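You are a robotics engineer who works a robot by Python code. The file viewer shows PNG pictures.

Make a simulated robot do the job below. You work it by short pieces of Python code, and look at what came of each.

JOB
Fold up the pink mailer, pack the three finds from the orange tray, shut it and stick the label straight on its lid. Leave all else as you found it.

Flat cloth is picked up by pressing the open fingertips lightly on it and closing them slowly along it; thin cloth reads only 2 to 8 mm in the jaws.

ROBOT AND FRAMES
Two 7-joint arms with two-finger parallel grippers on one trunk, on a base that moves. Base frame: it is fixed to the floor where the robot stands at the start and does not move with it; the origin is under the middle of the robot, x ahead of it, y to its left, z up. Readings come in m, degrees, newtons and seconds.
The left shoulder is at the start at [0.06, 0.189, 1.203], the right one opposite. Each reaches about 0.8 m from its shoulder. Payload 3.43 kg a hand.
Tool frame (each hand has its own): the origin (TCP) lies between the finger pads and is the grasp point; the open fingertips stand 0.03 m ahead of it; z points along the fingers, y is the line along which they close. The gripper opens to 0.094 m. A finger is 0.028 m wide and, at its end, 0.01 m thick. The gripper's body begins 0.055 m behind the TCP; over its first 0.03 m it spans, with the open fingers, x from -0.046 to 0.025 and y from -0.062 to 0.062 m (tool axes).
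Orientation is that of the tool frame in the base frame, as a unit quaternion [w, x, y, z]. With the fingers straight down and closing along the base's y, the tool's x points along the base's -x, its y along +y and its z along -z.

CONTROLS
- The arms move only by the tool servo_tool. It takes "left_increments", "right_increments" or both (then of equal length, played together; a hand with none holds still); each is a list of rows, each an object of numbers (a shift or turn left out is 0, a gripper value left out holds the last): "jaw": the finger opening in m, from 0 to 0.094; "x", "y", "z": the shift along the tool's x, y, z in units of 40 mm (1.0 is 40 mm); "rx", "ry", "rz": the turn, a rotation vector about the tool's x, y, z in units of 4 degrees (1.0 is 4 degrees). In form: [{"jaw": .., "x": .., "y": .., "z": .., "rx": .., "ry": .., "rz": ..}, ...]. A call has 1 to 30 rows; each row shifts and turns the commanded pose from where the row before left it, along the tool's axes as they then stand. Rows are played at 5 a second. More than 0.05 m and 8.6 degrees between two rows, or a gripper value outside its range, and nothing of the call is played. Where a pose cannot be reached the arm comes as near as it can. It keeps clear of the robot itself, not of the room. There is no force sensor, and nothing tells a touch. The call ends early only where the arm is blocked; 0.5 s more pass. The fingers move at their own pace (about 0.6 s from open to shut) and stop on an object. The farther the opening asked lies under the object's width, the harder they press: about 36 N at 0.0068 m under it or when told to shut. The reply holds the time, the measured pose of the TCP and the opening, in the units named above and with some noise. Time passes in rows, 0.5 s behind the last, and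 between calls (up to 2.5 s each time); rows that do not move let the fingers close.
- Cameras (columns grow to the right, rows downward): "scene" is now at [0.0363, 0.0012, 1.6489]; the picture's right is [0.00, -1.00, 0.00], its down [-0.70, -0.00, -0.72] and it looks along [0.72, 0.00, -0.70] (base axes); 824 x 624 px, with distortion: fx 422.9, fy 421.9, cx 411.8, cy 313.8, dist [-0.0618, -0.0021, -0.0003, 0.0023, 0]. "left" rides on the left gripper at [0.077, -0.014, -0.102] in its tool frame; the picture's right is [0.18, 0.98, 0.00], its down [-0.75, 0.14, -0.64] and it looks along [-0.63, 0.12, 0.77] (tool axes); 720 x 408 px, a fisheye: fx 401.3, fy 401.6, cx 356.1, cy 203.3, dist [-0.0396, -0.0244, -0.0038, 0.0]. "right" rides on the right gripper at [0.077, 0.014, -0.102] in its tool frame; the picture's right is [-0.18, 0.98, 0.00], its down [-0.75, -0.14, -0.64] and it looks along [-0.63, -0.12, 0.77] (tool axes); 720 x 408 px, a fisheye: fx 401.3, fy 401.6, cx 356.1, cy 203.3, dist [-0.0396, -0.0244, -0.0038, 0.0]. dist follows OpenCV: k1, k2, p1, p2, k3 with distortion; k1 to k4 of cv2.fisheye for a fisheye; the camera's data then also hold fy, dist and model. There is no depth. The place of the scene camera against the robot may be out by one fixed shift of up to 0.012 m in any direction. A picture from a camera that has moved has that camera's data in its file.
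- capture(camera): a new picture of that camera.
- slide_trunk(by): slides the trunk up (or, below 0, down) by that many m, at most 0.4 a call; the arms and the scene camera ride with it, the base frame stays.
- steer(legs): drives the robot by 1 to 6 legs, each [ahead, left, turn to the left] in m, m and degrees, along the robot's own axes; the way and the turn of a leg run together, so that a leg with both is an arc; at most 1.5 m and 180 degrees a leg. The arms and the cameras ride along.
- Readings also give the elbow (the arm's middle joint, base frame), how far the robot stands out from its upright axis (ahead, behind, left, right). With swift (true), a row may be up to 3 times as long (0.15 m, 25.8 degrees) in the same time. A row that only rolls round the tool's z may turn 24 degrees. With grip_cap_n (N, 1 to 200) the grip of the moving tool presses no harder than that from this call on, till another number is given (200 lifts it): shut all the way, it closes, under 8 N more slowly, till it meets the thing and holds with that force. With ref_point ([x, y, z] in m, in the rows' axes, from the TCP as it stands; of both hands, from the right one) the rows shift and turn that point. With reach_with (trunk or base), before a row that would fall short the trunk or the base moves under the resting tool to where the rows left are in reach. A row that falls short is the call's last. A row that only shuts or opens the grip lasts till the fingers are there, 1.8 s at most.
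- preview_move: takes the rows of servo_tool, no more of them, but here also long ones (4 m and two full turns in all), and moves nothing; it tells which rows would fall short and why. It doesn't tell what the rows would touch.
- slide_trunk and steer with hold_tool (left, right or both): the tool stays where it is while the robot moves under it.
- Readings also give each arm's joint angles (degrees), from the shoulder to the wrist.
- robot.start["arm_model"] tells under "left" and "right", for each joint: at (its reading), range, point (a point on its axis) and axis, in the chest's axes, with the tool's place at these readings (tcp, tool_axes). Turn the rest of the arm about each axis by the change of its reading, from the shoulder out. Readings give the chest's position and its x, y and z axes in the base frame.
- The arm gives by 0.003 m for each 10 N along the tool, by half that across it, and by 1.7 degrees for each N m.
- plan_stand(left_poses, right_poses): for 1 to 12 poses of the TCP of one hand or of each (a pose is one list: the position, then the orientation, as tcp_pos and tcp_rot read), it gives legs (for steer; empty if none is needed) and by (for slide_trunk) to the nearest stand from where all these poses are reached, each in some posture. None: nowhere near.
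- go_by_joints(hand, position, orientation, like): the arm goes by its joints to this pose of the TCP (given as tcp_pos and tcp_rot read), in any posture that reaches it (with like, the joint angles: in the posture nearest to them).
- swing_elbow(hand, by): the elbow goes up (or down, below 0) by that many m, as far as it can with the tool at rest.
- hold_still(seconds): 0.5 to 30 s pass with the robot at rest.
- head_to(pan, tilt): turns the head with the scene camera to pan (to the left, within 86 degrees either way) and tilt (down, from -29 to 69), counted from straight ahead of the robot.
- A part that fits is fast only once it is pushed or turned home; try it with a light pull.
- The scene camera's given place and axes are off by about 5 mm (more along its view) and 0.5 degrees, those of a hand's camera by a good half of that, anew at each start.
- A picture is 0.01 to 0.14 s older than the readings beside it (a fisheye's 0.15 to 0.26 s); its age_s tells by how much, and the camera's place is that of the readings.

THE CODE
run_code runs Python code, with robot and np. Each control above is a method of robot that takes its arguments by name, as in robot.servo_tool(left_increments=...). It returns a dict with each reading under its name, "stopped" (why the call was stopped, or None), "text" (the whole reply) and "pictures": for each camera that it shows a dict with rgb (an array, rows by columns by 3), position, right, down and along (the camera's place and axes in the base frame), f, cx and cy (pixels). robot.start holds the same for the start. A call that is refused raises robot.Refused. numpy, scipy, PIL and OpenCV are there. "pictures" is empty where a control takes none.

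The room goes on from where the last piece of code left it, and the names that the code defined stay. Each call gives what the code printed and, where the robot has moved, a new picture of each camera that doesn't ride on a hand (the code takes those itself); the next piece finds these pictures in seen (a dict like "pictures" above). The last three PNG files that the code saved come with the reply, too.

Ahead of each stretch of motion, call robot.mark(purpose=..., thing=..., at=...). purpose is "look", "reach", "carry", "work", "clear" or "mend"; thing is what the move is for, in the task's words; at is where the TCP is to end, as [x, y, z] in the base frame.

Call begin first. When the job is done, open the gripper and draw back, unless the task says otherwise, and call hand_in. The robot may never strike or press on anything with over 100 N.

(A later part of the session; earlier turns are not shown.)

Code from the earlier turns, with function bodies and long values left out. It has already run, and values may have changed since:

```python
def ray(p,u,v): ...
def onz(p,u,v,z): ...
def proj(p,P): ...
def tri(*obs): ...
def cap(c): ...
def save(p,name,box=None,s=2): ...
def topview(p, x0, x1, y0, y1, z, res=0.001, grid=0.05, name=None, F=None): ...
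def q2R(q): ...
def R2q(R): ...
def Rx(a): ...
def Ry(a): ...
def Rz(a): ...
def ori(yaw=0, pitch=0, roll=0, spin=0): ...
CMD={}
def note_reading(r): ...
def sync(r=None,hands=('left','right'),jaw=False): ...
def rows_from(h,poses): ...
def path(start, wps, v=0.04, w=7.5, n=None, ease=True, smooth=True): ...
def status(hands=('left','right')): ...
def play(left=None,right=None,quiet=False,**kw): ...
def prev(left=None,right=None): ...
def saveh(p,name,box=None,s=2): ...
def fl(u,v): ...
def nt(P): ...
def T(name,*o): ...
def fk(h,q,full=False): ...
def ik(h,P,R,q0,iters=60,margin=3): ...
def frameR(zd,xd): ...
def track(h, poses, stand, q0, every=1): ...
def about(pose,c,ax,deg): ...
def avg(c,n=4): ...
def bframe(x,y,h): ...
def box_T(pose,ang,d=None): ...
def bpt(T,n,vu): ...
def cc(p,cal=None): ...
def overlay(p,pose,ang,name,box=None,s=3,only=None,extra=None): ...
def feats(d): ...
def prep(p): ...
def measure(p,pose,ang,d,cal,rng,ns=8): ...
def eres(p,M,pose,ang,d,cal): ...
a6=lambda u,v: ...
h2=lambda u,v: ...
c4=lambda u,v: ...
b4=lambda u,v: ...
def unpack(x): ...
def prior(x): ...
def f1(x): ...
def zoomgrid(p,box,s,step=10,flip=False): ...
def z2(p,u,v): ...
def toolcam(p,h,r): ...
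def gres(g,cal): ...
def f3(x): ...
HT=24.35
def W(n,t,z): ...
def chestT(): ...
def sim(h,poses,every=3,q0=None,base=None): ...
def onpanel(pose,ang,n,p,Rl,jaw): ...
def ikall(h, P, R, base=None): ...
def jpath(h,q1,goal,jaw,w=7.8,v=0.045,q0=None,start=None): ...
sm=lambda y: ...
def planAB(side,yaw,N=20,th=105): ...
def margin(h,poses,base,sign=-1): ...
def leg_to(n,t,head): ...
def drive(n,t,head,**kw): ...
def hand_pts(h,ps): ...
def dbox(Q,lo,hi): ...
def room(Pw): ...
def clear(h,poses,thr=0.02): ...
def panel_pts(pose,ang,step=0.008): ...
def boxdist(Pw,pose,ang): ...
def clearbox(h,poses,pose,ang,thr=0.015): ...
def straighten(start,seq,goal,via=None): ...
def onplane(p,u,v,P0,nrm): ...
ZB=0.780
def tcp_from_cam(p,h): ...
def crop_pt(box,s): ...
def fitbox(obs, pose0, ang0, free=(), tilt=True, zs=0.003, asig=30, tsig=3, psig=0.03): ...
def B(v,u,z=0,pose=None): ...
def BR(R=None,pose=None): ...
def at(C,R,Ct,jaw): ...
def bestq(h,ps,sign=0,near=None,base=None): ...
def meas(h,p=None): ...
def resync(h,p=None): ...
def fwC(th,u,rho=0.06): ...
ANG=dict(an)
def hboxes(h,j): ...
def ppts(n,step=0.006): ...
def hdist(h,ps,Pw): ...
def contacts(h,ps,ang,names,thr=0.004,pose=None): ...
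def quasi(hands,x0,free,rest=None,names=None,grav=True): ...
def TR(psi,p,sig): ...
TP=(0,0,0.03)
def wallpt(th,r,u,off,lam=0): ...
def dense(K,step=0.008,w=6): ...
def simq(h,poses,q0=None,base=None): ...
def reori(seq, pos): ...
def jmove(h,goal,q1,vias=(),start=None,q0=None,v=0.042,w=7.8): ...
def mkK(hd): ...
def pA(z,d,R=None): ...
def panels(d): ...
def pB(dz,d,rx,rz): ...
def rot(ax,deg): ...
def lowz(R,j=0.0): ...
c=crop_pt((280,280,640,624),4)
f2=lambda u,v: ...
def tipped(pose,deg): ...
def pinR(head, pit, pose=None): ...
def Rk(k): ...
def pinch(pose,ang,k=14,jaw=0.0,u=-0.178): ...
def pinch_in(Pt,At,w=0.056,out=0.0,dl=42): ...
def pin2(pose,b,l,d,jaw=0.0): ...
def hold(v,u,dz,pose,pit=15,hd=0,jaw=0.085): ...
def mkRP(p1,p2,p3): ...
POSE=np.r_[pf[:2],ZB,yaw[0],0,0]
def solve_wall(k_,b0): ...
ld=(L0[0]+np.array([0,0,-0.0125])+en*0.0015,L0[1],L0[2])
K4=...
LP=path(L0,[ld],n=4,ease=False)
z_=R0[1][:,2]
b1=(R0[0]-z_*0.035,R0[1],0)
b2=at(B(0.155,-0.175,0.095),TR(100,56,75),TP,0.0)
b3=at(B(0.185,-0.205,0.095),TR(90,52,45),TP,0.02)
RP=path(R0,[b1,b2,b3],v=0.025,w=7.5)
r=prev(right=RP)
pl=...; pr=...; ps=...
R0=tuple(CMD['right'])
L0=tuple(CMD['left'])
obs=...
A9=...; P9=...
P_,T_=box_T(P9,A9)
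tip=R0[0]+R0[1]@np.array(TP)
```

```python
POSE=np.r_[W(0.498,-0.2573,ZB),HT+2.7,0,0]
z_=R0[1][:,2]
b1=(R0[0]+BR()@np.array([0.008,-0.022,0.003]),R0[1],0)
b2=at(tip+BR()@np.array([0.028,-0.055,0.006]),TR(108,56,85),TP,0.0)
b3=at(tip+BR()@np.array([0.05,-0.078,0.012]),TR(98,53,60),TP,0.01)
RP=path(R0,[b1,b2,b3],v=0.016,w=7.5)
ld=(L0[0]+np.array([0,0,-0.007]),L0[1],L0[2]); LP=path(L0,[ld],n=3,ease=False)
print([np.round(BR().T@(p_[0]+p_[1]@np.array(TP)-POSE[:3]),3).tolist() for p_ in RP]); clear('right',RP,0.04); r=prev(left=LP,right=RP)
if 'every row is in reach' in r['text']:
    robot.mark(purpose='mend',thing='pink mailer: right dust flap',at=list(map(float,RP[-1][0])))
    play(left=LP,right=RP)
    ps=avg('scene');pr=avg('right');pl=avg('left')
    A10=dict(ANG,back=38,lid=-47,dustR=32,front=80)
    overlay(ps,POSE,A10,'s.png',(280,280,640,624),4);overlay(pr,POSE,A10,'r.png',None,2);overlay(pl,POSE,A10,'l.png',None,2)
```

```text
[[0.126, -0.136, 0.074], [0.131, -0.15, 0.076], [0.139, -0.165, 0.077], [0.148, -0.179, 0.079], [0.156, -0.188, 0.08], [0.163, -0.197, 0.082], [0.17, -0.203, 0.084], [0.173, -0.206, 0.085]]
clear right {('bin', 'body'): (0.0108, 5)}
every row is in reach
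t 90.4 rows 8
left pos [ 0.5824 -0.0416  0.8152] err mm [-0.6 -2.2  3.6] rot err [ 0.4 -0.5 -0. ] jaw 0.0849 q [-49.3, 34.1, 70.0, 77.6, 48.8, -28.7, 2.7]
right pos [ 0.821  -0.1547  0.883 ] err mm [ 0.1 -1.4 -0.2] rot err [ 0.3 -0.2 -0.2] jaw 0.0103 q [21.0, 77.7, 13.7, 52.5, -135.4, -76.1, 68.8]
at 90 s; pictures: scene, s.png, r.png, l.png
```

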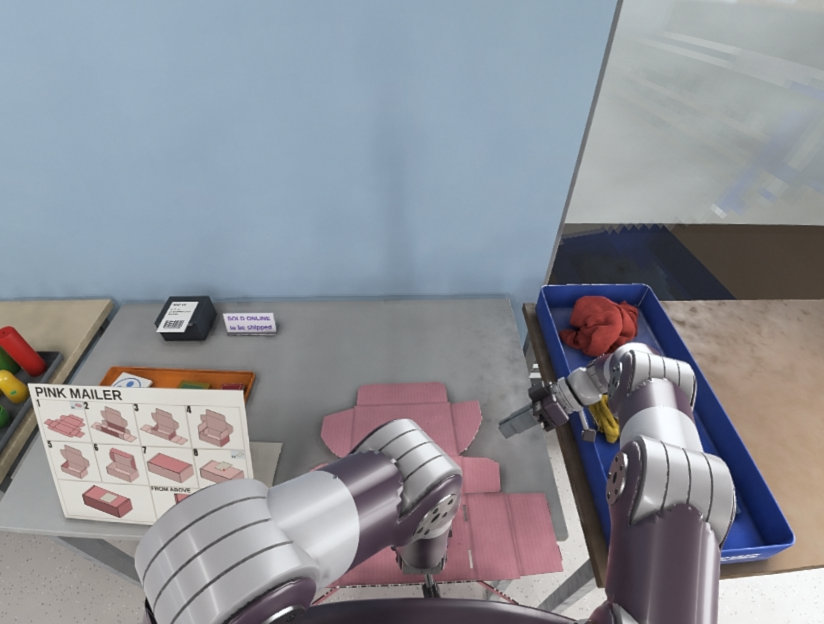

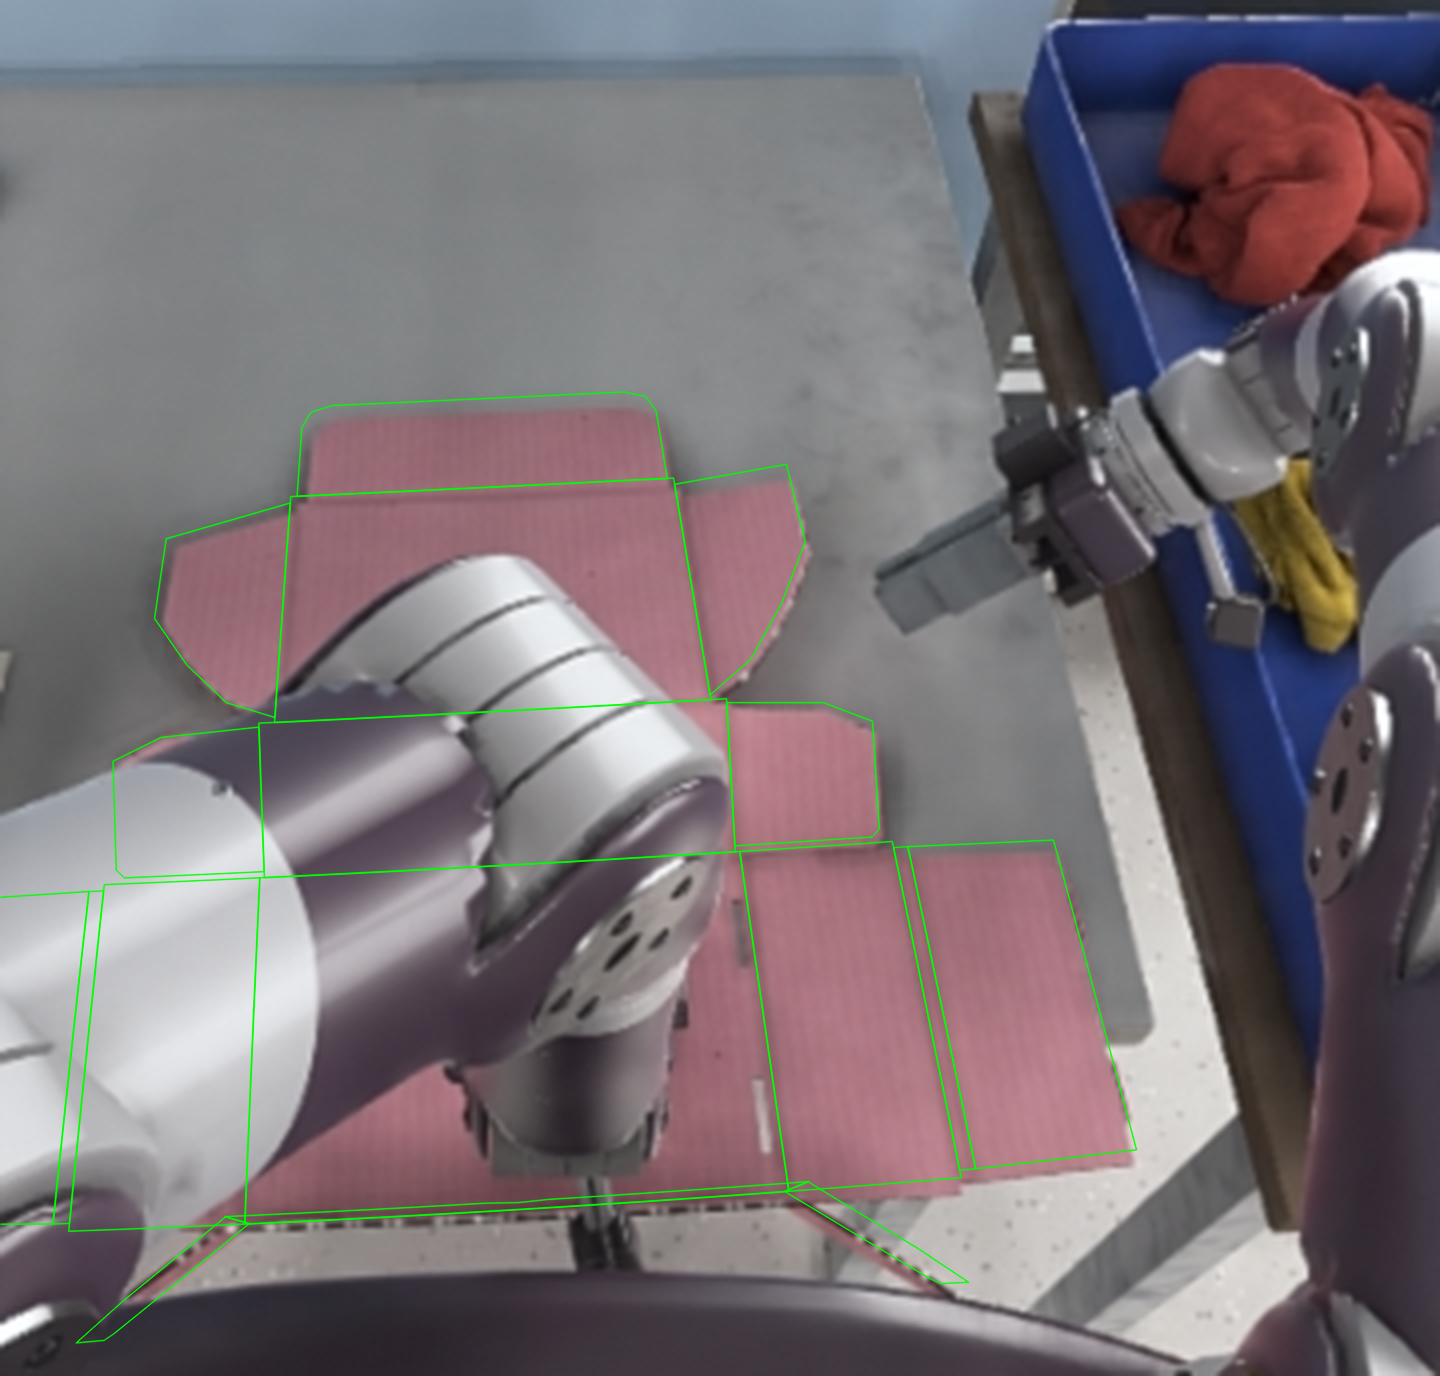

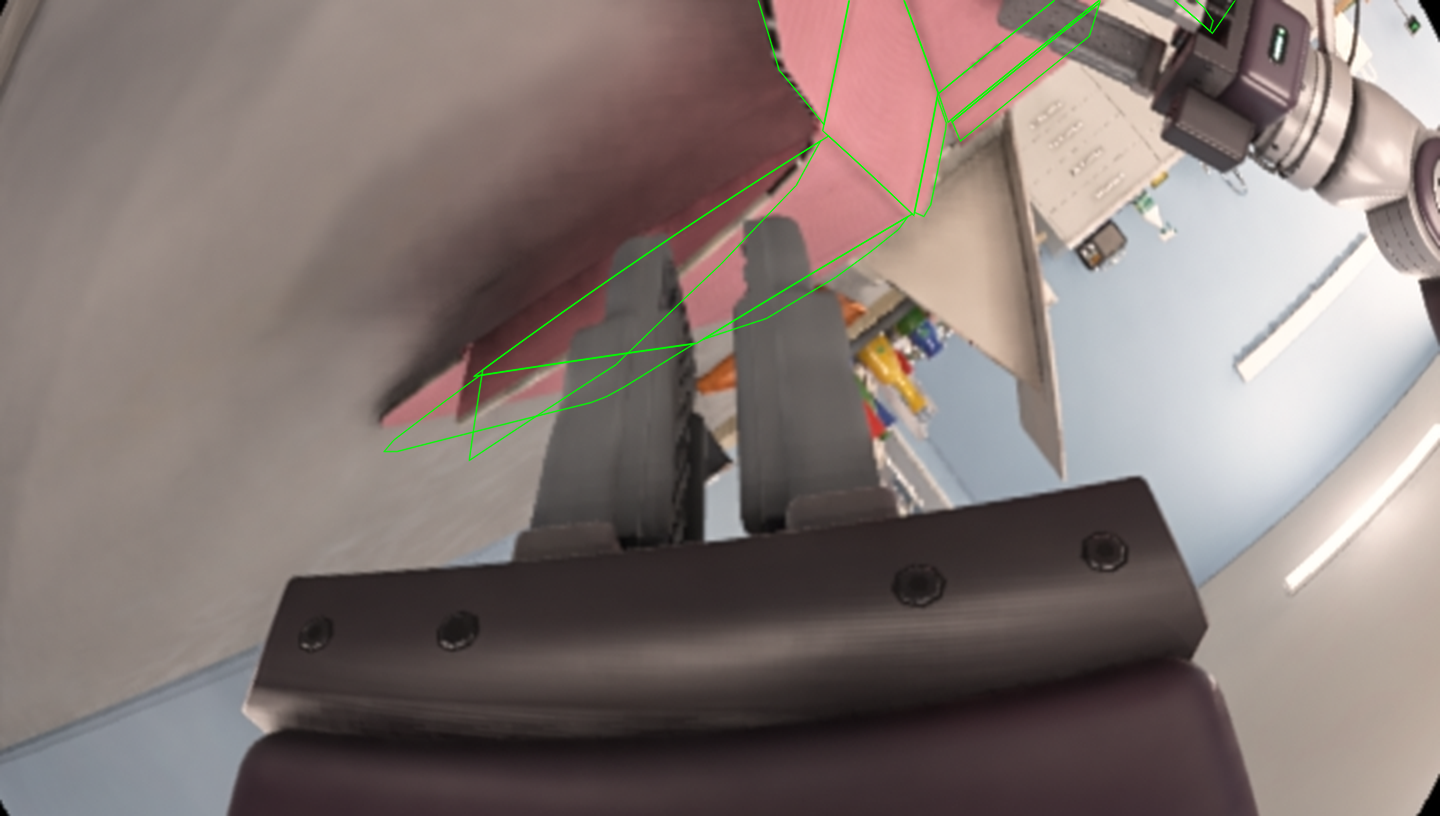

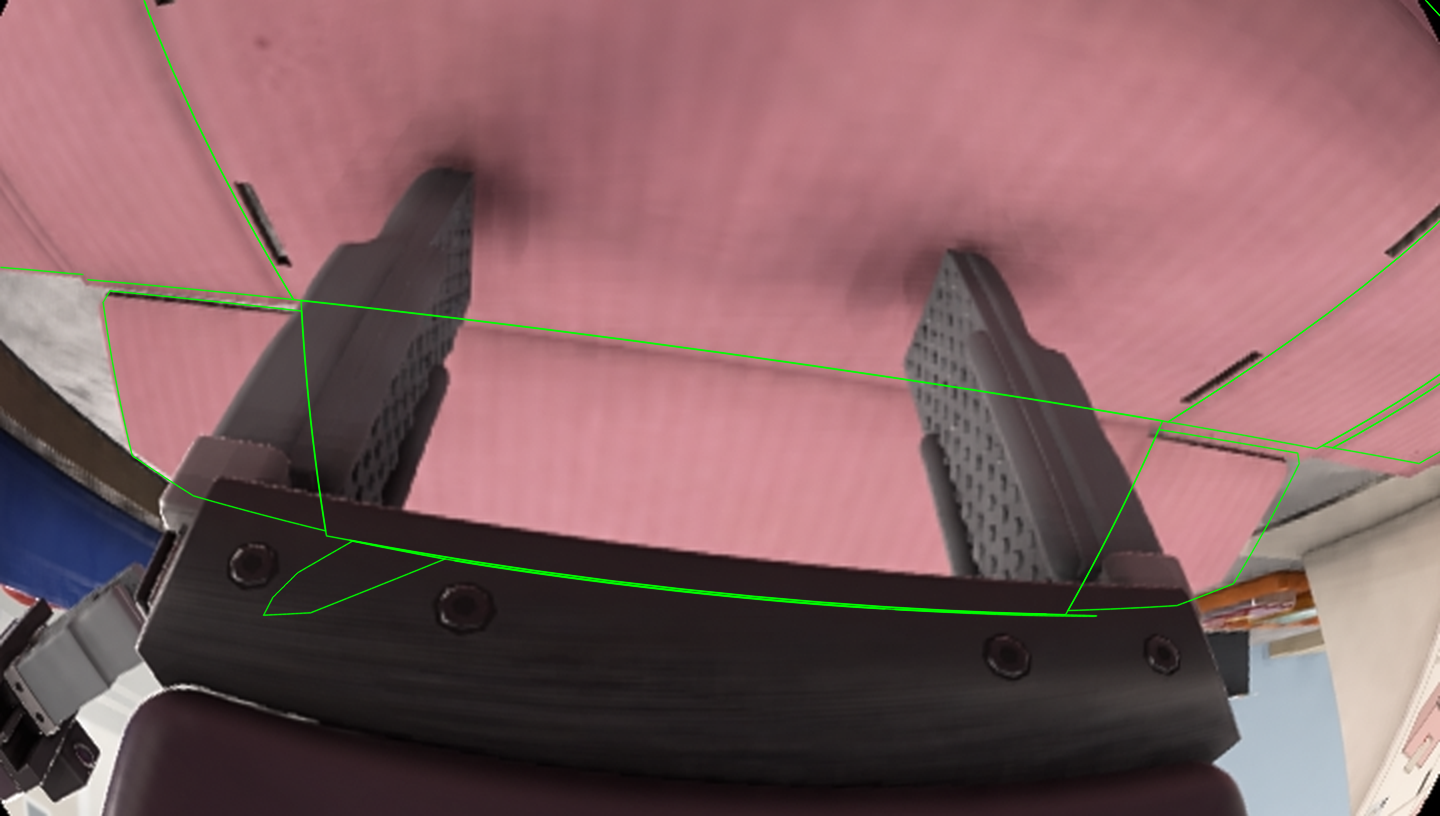

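```python
def minclear(h,poses):
    best={}
    for i,ps_ in enumerate(poses):
        Pw,nf=hand_pts(h,ps_)
        for k,v in room(Pw).items():
            for nm,vv in (('finger',v[:nf]),('body',v[nf:])): best[(k,nm)]=min(best.get((k,nm),9),float(vv.min()))
    return best
def go(purpose,thing,left=None,right=None,lim=0.012,**kw):
    for h,s in (('left',left),('right',right)):
        if s:
            b=minclear(h,s); bad={k:round(v,4) for k,v in b.items() if v<lim and k!=('table','finger')}
            if bad: print('NOT PLAYED, too near',h,bad); return None
    r=prev(left=left,right=right)
    if 'every row is in reach' not in r['text']: print('NOT PLAYED'); return None
    s=right if right and (not left or kw.pop('main','right')=='right') else left
    kw.pop('main',None)
    robot.mark(purpose=purpose,thing=thing,at=list(map(float,s[-1][0])))
    return play(left=left,right=right,**kw)
def look(pose,ang,box=(280,280,640,624),s=4,hands='rl'):
    global ps,pl,pr,c
    ps=avg('scene');pl=avg('left');pr=avg('right'); c=crop_pt(box,s)
    overlay(ps,pose,ang,'s.png',box,s)
    if 'r' in hands: overlay(pr,pose,ang,'r.png',None,2)
    if 'l' in hands: overlay(pl,pose,ang,'l.png',None,2)
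obs=[(ps,'inR',2,c(1053,849)),(ps,'inR',1,c(1133,1164)),(ps,'lid',2,c(674,487)),(ps,'dustR',4,c(787,478)),(ps,'dustR',3,c(809,552)),(ps,'dustL',4,c(175,546)),(ps,'beR',3,c(876,724)),(ps,'outR',2,c(893,847)),(ps,'outR',1,c(960,1194)),
(ps,'front',5,c(803,1206)),(pr,'lid',3,h2(820,135)),(pr,'dustR',4,h2(461,419)),(pr,'dustR',5,h2(470,345)),(pr,'beR',4,h2(777,66)),(pl,'beR',1,h2(107,293)),(pl,'beL',1,h2(1286,460)),(pl,'floor',('l',1,2),h2(700,355))]
P9,A9=fitbox(obs,POSE,dict(A10),free=['front','back','lid','dustR','beR'],tilt=False,zs=0.001)
POSE=np.r_[P9[:2],ZB,P9[3],0,0]; ANG.update({k:A9[k] for k in ('front','back','lid','dustR')})
R0=tuple(CMD['right']); L0=tuple(CMD['left'])
PG=np.r_[W(0.552,-0.305,ZB),HT,0,0]
for pv,pu,k in ((0.232,-0.180,0),(0.232,-0.180,8),(0.232,-0.180,14),(0.22,-0.174,5),(0.22,-0.174,12)):
    f=lambda pose,b,l,d: onpanel(pose,dict(ANG,back=b,lid=l,dustR=d),'dustR',[pv,pu,0],Rk(k),0)
    seq=[f(POSE,36,-45,40),f(POSE,42,-38,44),f(PG,48,-36,46),f(PG,70,-38,50),f(PG,95,-42,50),f(PG,120,-46,48),f(PG,135,-50,46),f(PG,148,-55,46)]
    D_=dense(seq,0.02,6); q0=bestq('right',seq[0],-1)
    if q0 is None: print(pv,k,'no reach'); continue
    Q,w_=simq('right',D_,q0=q0); print(pv,k,round(w_,2),np.round(q0),np.round(Q[-1]),'minJ5',Q[:,4].min().round(),'minJ6',Q[:,5].min().round()); clear('right',D_,0.03)
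    print('   ',[contacts('right',k_,dict(ANG),['front','feR','outR','inR'],0.012,pose=PG) for k_ in seq[-3:]])
```

```text
[[-0.1, -0.5], [-0.4, -1.1], [0.2, 0.7], [0.7, -0.0], [-0.4, -0.3], [-1.1, -1.0], [-1.4, -0.0], [-0.6, -0.2], [-1.4, -2.3], [-0.3, 0.0], [1.9, -0.9], [-11.7, 1.9], [-1.4, 0.1], [0.4, -0.4], [-0.3, -1.0], [4.9, -0.1], [-0.1, 0.0]]
nt [ 0.4975 -0.2545  0.7817] skew 1.9 tilt [-0. -0.] {'front': (74.6, 0.8), 'back': (34.9, 0.6), 'lid': (-47.4, 0.8), 'dustR': (28.2, 0.9), 'beR': (0.2, 0.6)}
0.232 0 0.04 [  12.   86.   12.   41. -131.  -73.  142.] [ 51.  55.  83.  53. -96. -91. -13.] minJ5 -129.0 minJ6 -91.0
clear right {('bin', 'body'): (0.0275, 20)}
    [{}, {}, {}]
0.232 8 0.04 [  13.   77.   18.   51. -123.  -63.  133.] [ 50.  65.  77.  50. -97. -99. -14.] minJ5 -120.0 minJ6 -99.0
clear right {('table', 'body'): (0.0226, 22), ('nb', 'body'): (0.0299, 22), ('bin', 'body'): (0.0185, 20)}
    [{}, {}, {'feR:cam': 11.9, 'inR:cam': 9.6}]
0.232 14 0.04 [  13.   76.   12.   65. -115.  -56.  123.] [  49.   77.   59.   61.  -98. -104.  -20.] minJ5 -110.0 minJ6 -104.0
clear right {('table', 'body'): (0.0133, 22), ('nb', 'body'): (0.0118, 22), ('bin', 'body'): (0.0117, 20)}
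    [{}, {}, {'feR:body': 9.9, 'feR:cam': 11.7, 'outR:cam': 3.1, 'inR:cam': 2.5}]
0.22 5 0.04 [  12.   77.   18.   52. -125.  -64.  133.] [ 49.  66.  77.  49. -94. -96. -14.] minJ5 -122.0 minJ6 -96.0
clear right {('table', 'body'): (0.0216, 22), ('nb', 'body'): (0.0281, 22), ('bin', 'body'): (0.017, 20)}
    [{}, {}, {'feR:body': 10.4, 'feR:cam': 11.7, 'inR:cam': 9.7}]
0.22 12 0.04 [  13.   76.   12.   67. -116.  -56.  122.] [  47.   79.   58.   61.  -96. -103.  -20.] minJ5 -111.0 minJ6 -103.0
clear right {('table', 'body'): (0.0096, 21), ('nb', 'body'): (0.0067, 22), ('bin', 'body'): (0.0124, 20)}
    [{}, {'outR:cam': 10.6, 'inR:cam': 9.6}, {'feR:body': 4.0, 'feR:cam': 11.7, 'outR:cam': 3.0, 'inR:cam': 2.4}]
at 90 s; pictures: none, as the robot has not moved
```

```python
PV=0.234; GP=np.array([PV,-0.180,0]); GR=Rk(0)
qc=pin2(POSE,37,-45,40)
P_,T_=box_T(POSE,ANG); E=bpt(T_,'dustR',[PV,-0.183])[0]
qb=at(E,qc[1],(0,-0.004,-0.003),0.034); qa=(qb[0]-qb[1][:,2]*0.040,qb[1],0.04)
RP=path(R0,[qa,qb],v=0.025)+path(qb,[(qc[0],qc[1],0.006)],n=2,ease=False)+[qc]
for p_ in RP: print(nt(p_[0]),round(p_[2],3),contacts('right',p_,ANG,['dustR','beR','lid'],0.006))
clear('right',RP,0.03)
if go('reach','pink mailer: right dust flap',right=RP): look(POSE,dict(ANG,back=37,lid=-45,dustR=40),hands='r')
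```

```text
[ 0.6896 -0.4801  0.8832] 0.012 {}
[ 0.6975 -0.482   0.8828] 0.015 {}
[ 0.7043 -0.482   0.8821] 0.018 {}
[ 0.7101 -0.4803  0.8811] 0.022 {}
[ 0.7151 -0.477   0.8796] 0.025 {}
[ 0.7195 -0.4724  0.8777] 0.028 {}
[ 0.7234 -0.4668  0.8754] 0.031 {}
[ 0.7271 -0.4602  0.8726] 0.034 {}
[ 0.7306 -0.4529  0.8694] 0.038 {}
[ 0.7336 -0.4443  0.8648] 0.039 {}
[ 0.7305 -0.4262  0.8493] 0.036 {}
[ 0.7285 -0.4169  0.8413] 0.034 {}
[ 0.7274 -0.4142  0.8501] 0.02 {'dustR:tip2': -1.6, 'dustR:shank2': -2.7}
[ 0.7263 -0.4114  0.8589] 0.006 {'dustR:tip2': 1.9, 'dustR:shank2': 0.6}
[ 0.7263 -0.4114  0.8589] 0.0 {'dustR:tip': 4.4, 'dustR:shank': 3.0}
clear right {('table', 'finger'): (0.0246, 11), ('bin', 'body'): (0.021, 0)}
every row is in reach
t 93.8 rows 15
right pos [ 0.8315 -0.0751  0.8598] err mm [0.1 0.3 0.9] rot err [ 0.2  0.  -0.3] jaw 0.0066 q [12.1, 86.4, 6.0, 48.5, -130.1, -71.1, 138.9]
at 94 s; pictures: scene, s.png, r.png
```

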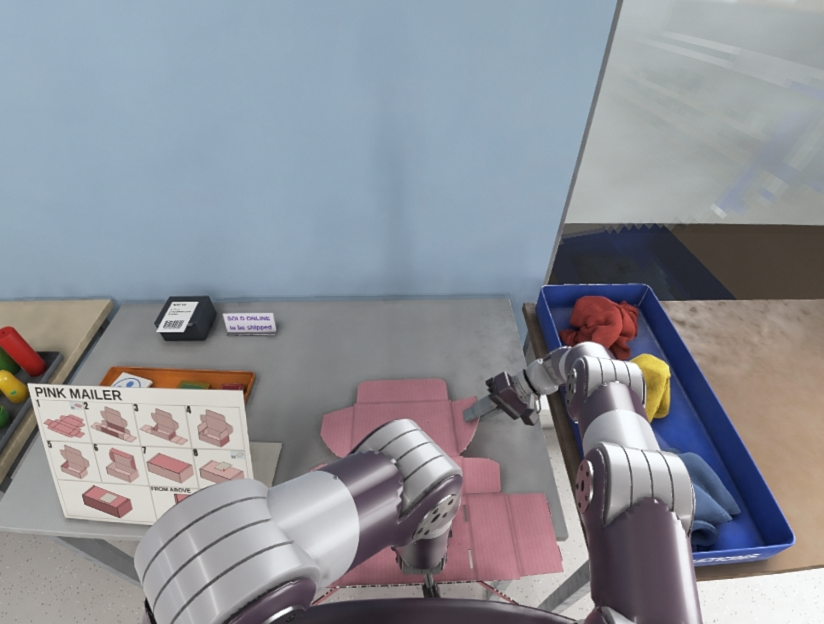

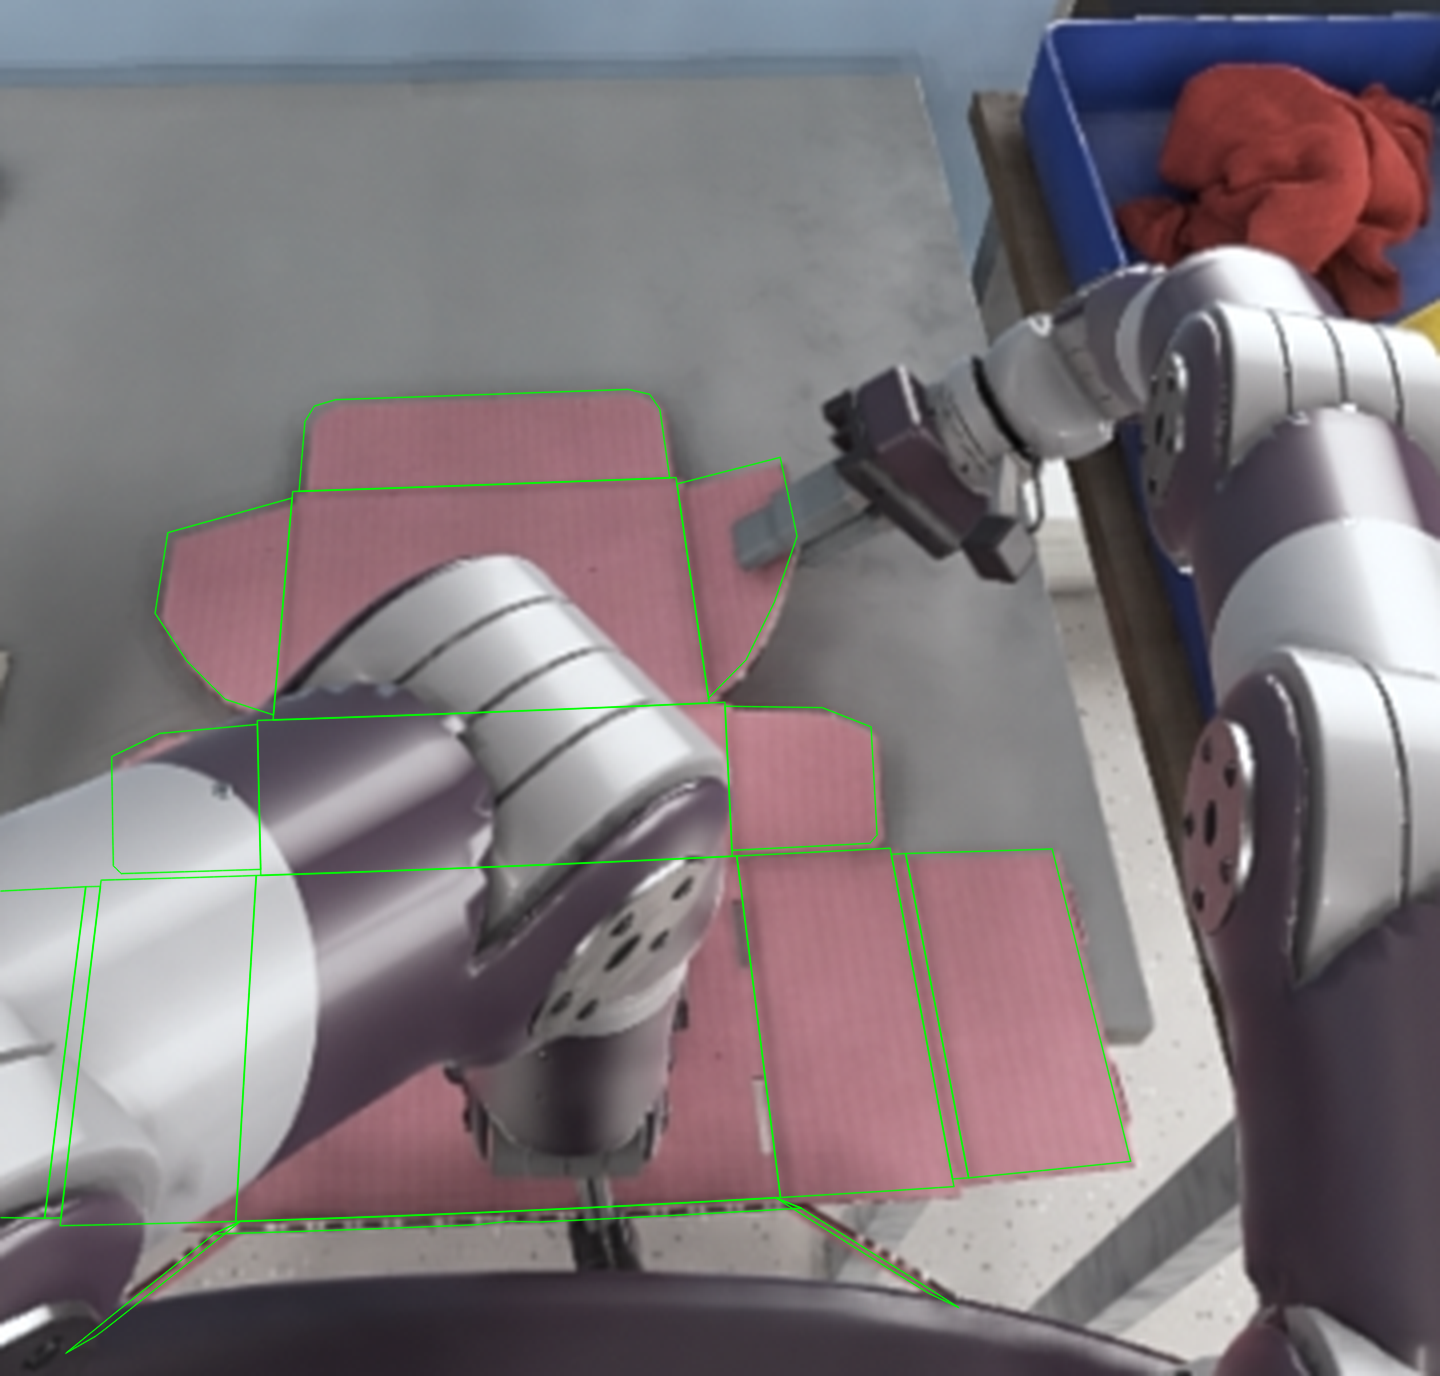

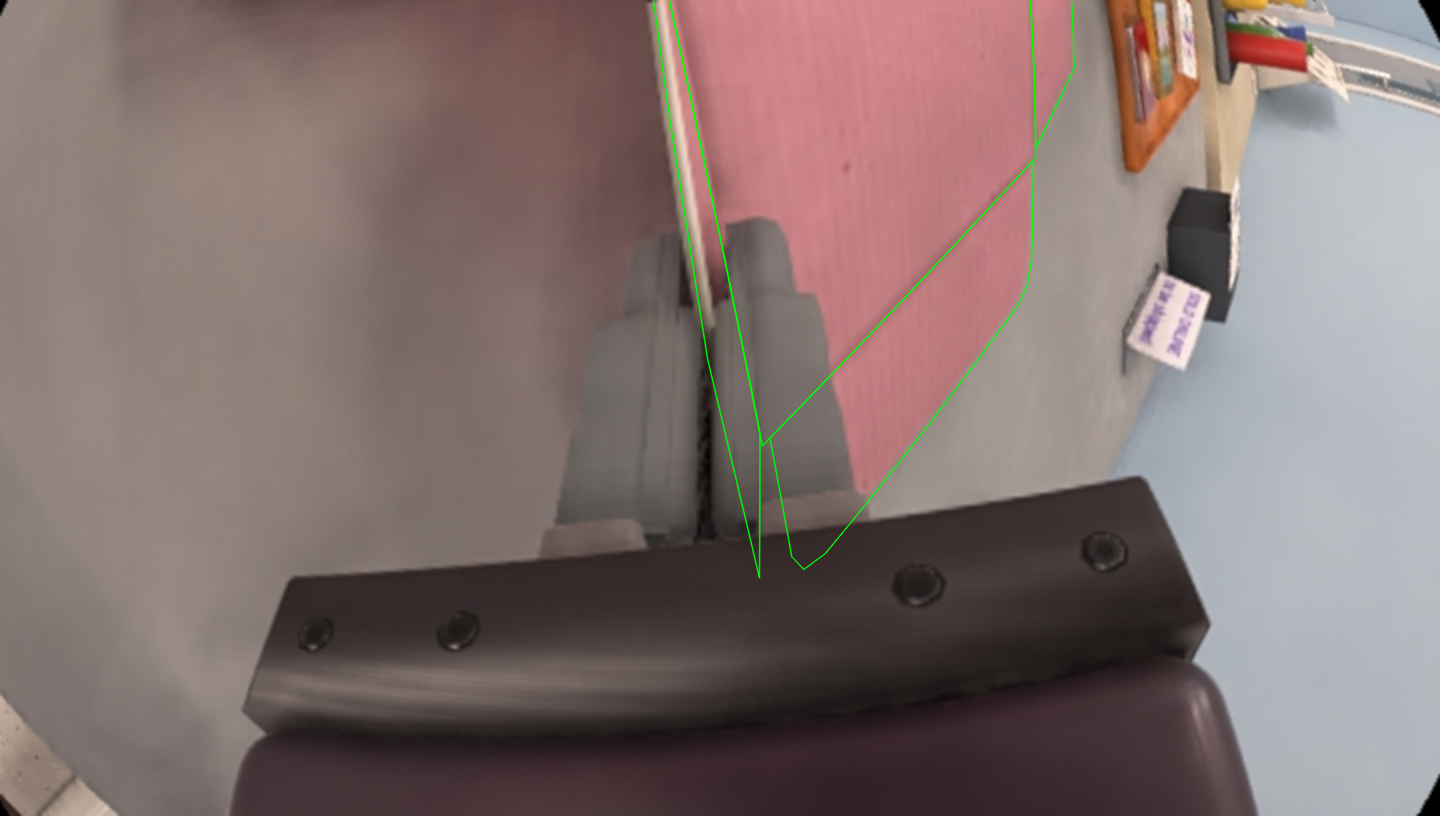

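```python
R0=tuple(CMD['right']); L0=tuple(CMD['left'])
PG=np.r_[W(0.553,-0.297,ZB),HT,0,0]
lh=hold(-0.024,-0.012,0.014,PG,pit=20); ld=hold(-0.024,-0.012,-0.005,PG,pit=20)
l1=(L0[0]+np.array([0,0,0.016]),L0[1],0.085)
LP=path(L0,[l1],n=2,ease=False)+path(l1,[lh],n=6)+path(lh,[ld],v=0.009)
r1=pin2(PG,44,-34,43)
RP=[R0]+path(R0,[r1],n=7)
print(contacts('left',ld,dict(ANG,front=80),['front'],0.02,pose=PG),[(l,contacts('left',ld,dict(ANG,back=148,lid=l),['back','lid','tuck'],0.004,pose=PG)) for l in (-50,-55,-60)])
if go('mend','pink mailer',left=LP,right=RP): look(PG,dict(ANG,back=44,lid=-34,dustR=43))
```

```text
{} [(-50, {'lid:body': 2.8}), (-55, {}), (-60, {})]
every row is in reach
t 97.3 rows 12
left pos [ 0.6125 -0.0629  0.8157] err mm [ 0.5 -0.7  5.5] rot err [ 0.3 -0.6 -0.1] jaw 0.0848 q [-47.1, 40.9, 56.5, 78.6, 56.3, -18.1, -9.5]
right pos [ 0.8761 -0.1055  0.8927] err mm [-1.9  0.9  0.3] rot err [ 0.  -0.   0.2] jaw 0.0066 q [16.9, 75.4, 11.1, 56.1, -123.7, -61.8, 119.4]
at 97 s; pictures: scene, s.png, r.png, l.png
```

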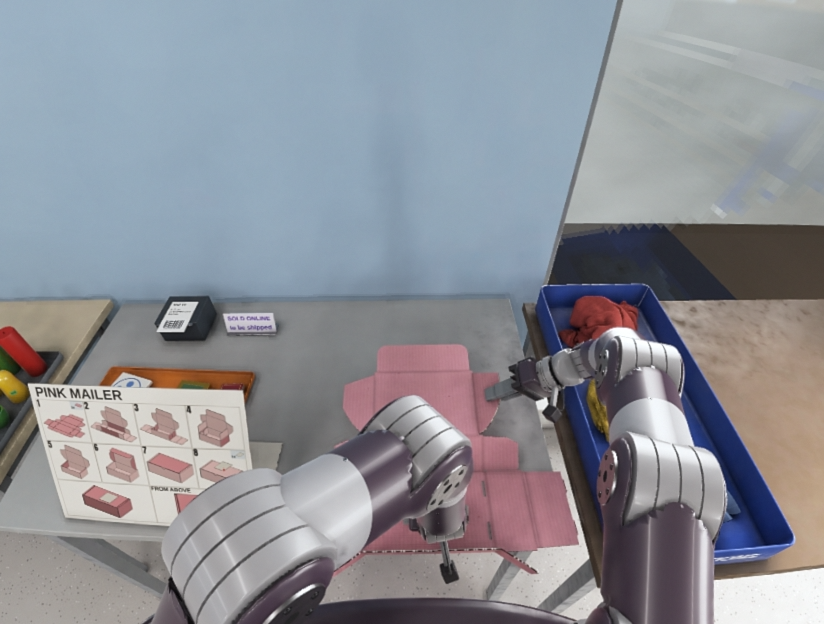

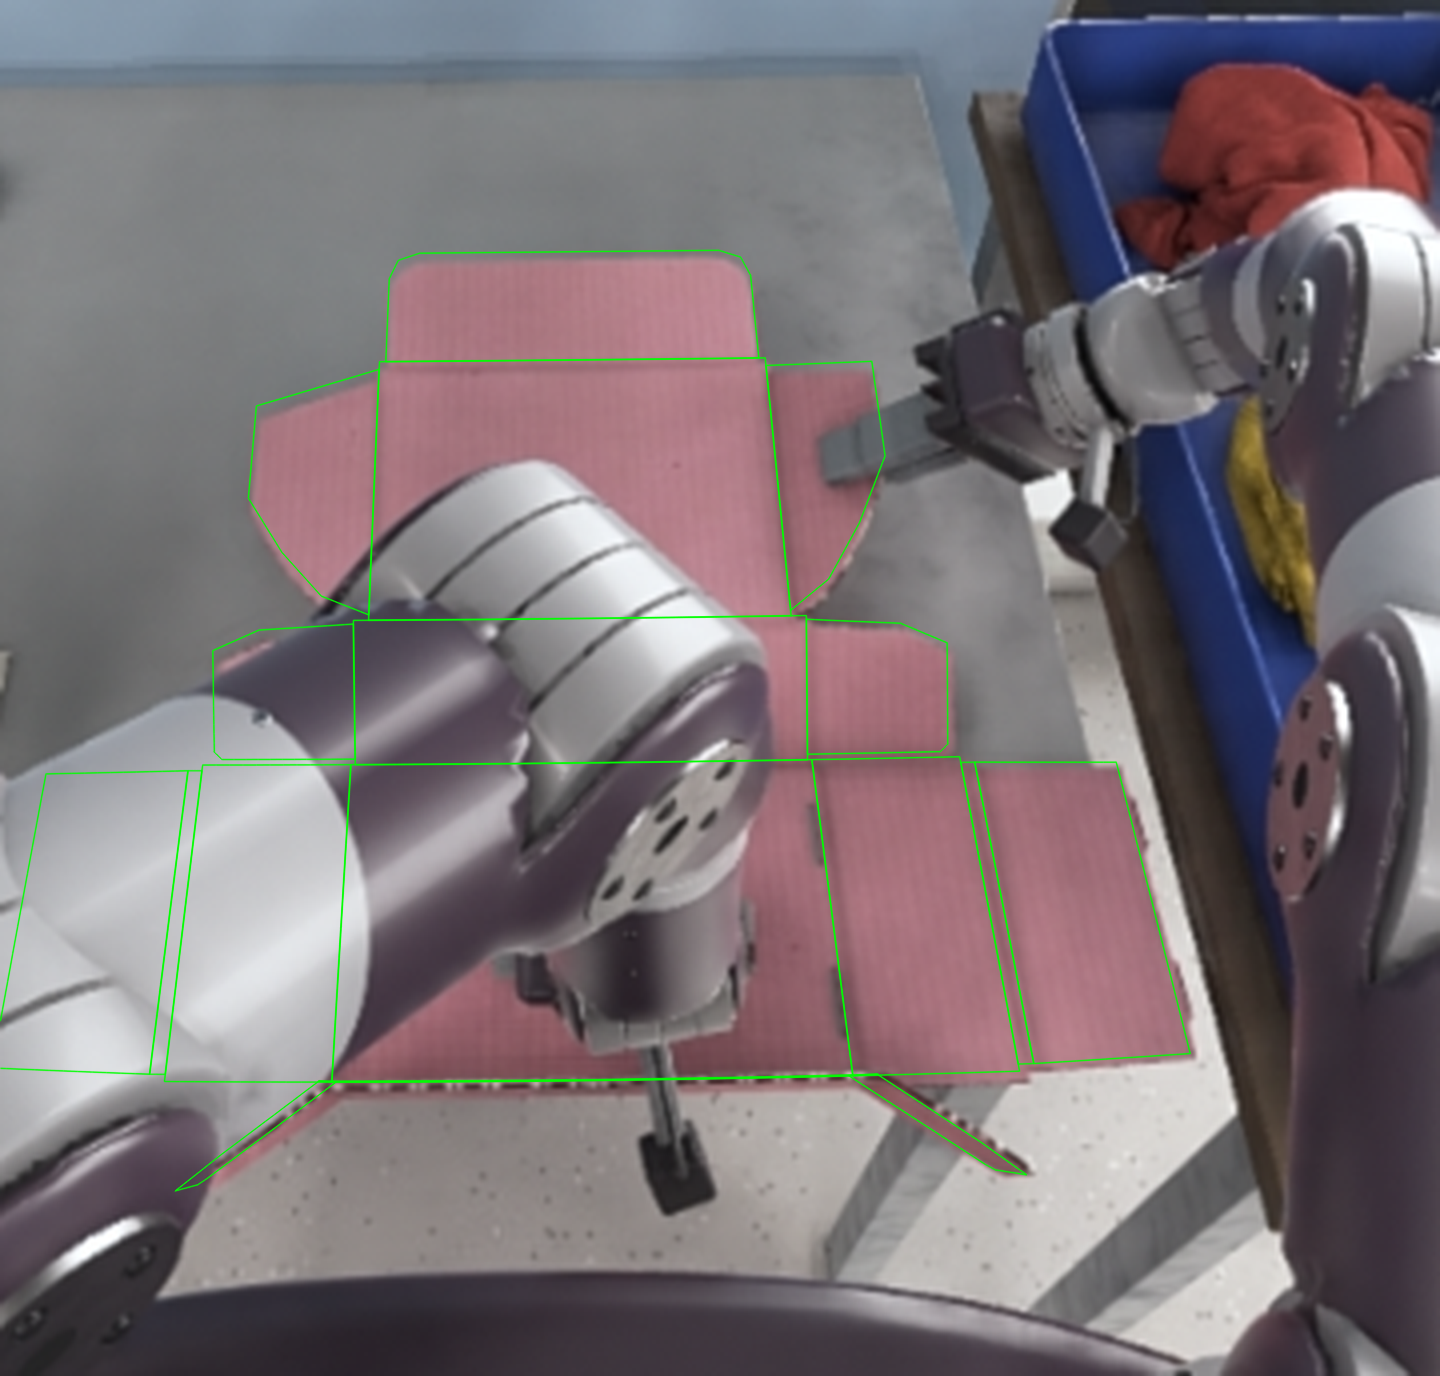

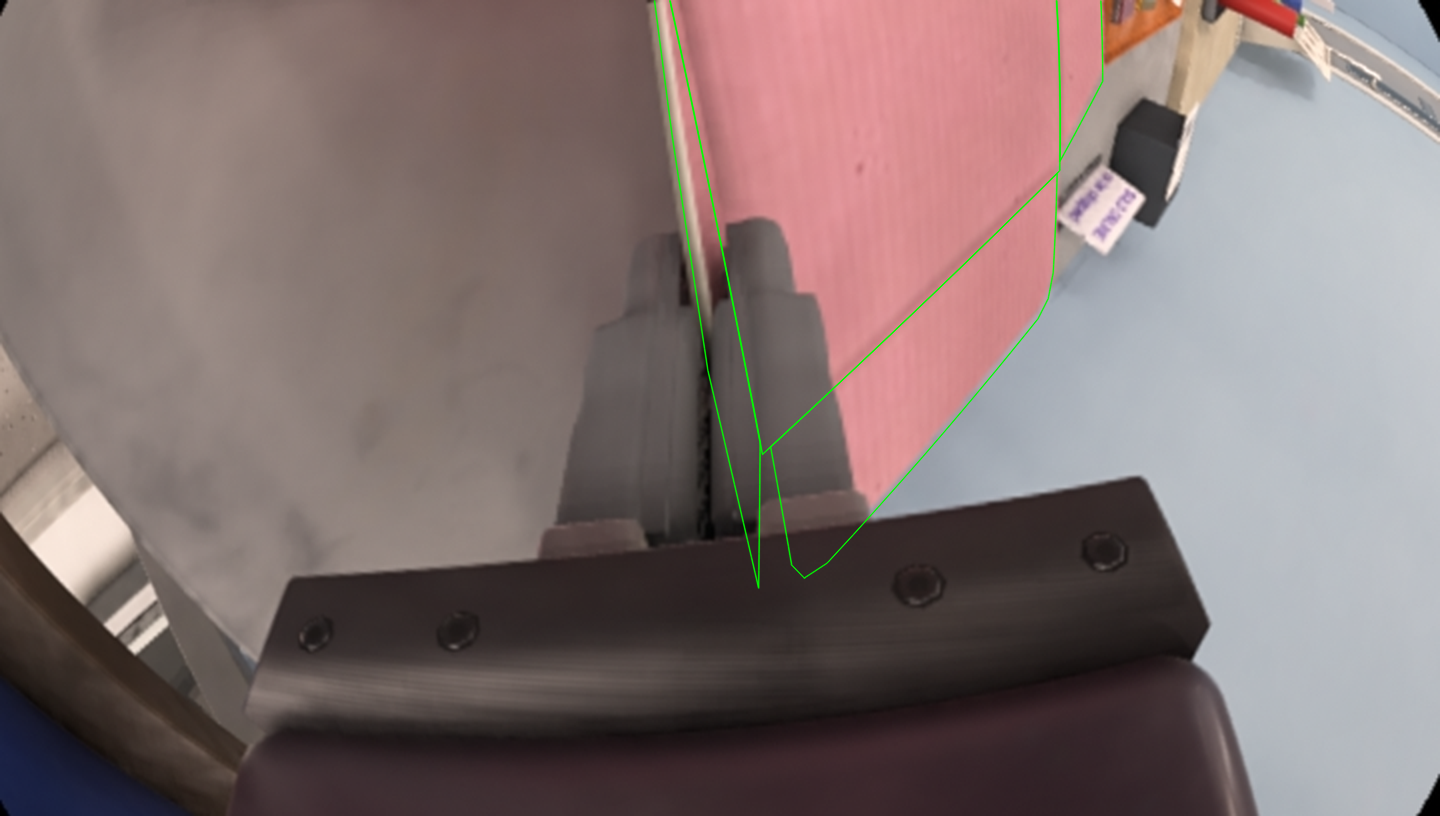

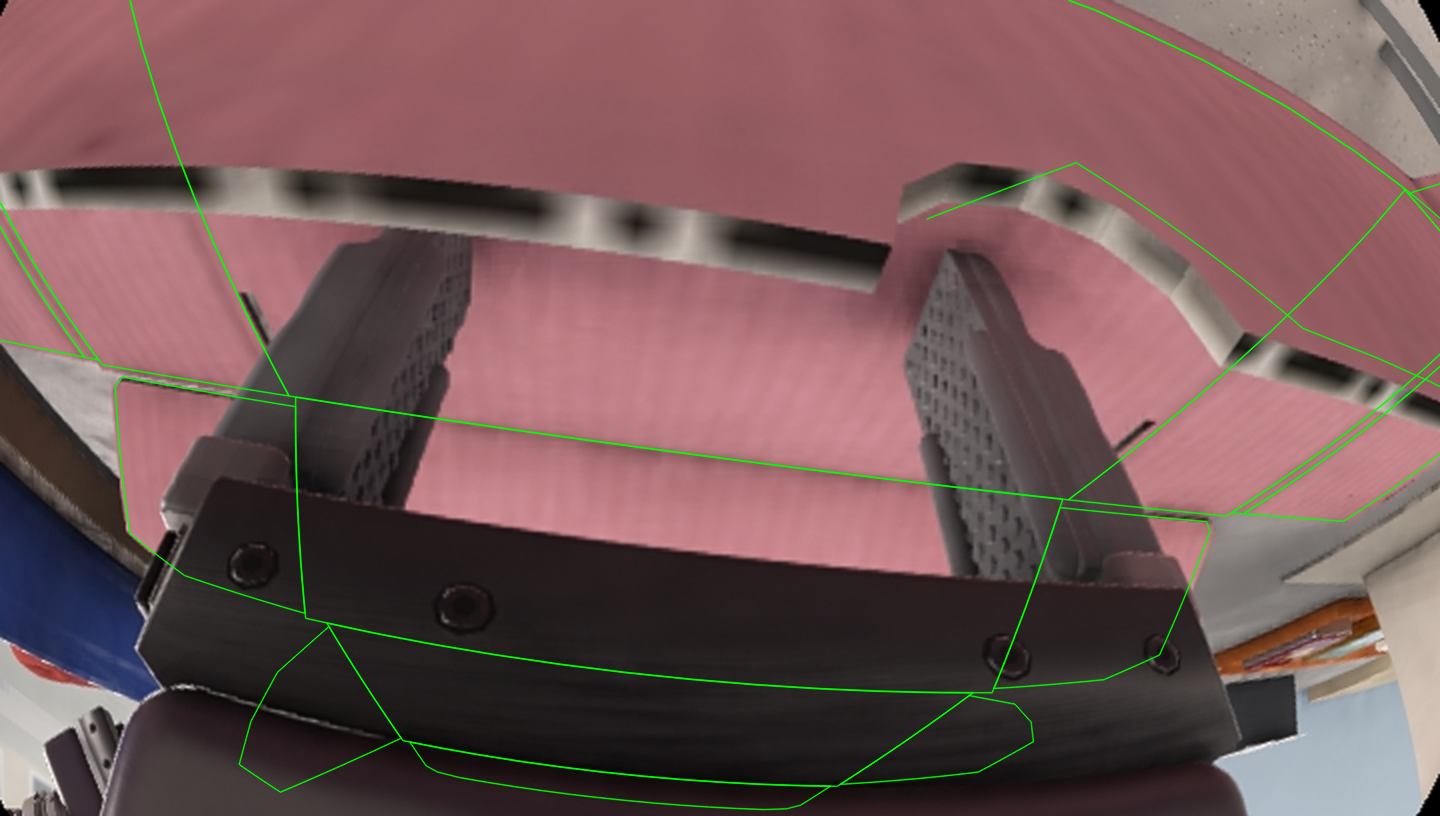

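```python
POSE=np.r_[W(0.552,-0.2975,ZB),HT,0,0]
R0=tuple(CMD['right'])
KS=[pin2(POSE,b,l,d) for b,l,d in ((55,-36,46),(68,-38,48),(82,-40,50),(96,-42,50),(109,-44,50),(122,-46,49))]
RP=path(R0,KS,v=0.03,w=6.5)
if go('work','pink mailer: back wall',right=RP): status(['left']); look(POSE,dict(ANG,back=122,lid=-46,dustR=49))
```

```text
every row is in reach
t 100.1 rows 12
right pos [ 0.6961 -0.1858  0.9327] err mm [-1.2 -2.6  0.1] rot err [ 0.2 -0.6 -0.1] jaw 0.0066 q [39.1, 43.1, 66.8, 85.6, -78.6, -82.7, -6.7]
left pos [ 0.612  -0.0635  0.8157] err mm [ 0.  -1.3  5.5] rot err [ 0.2 -0.8 -0.3] jaw 0.0848 q [-47.0, 41.0, 56.6, 78.4, 56.0, -18.2, -9.5]
at 100 s; pictures: scene, s.png, r.png, l.png
```

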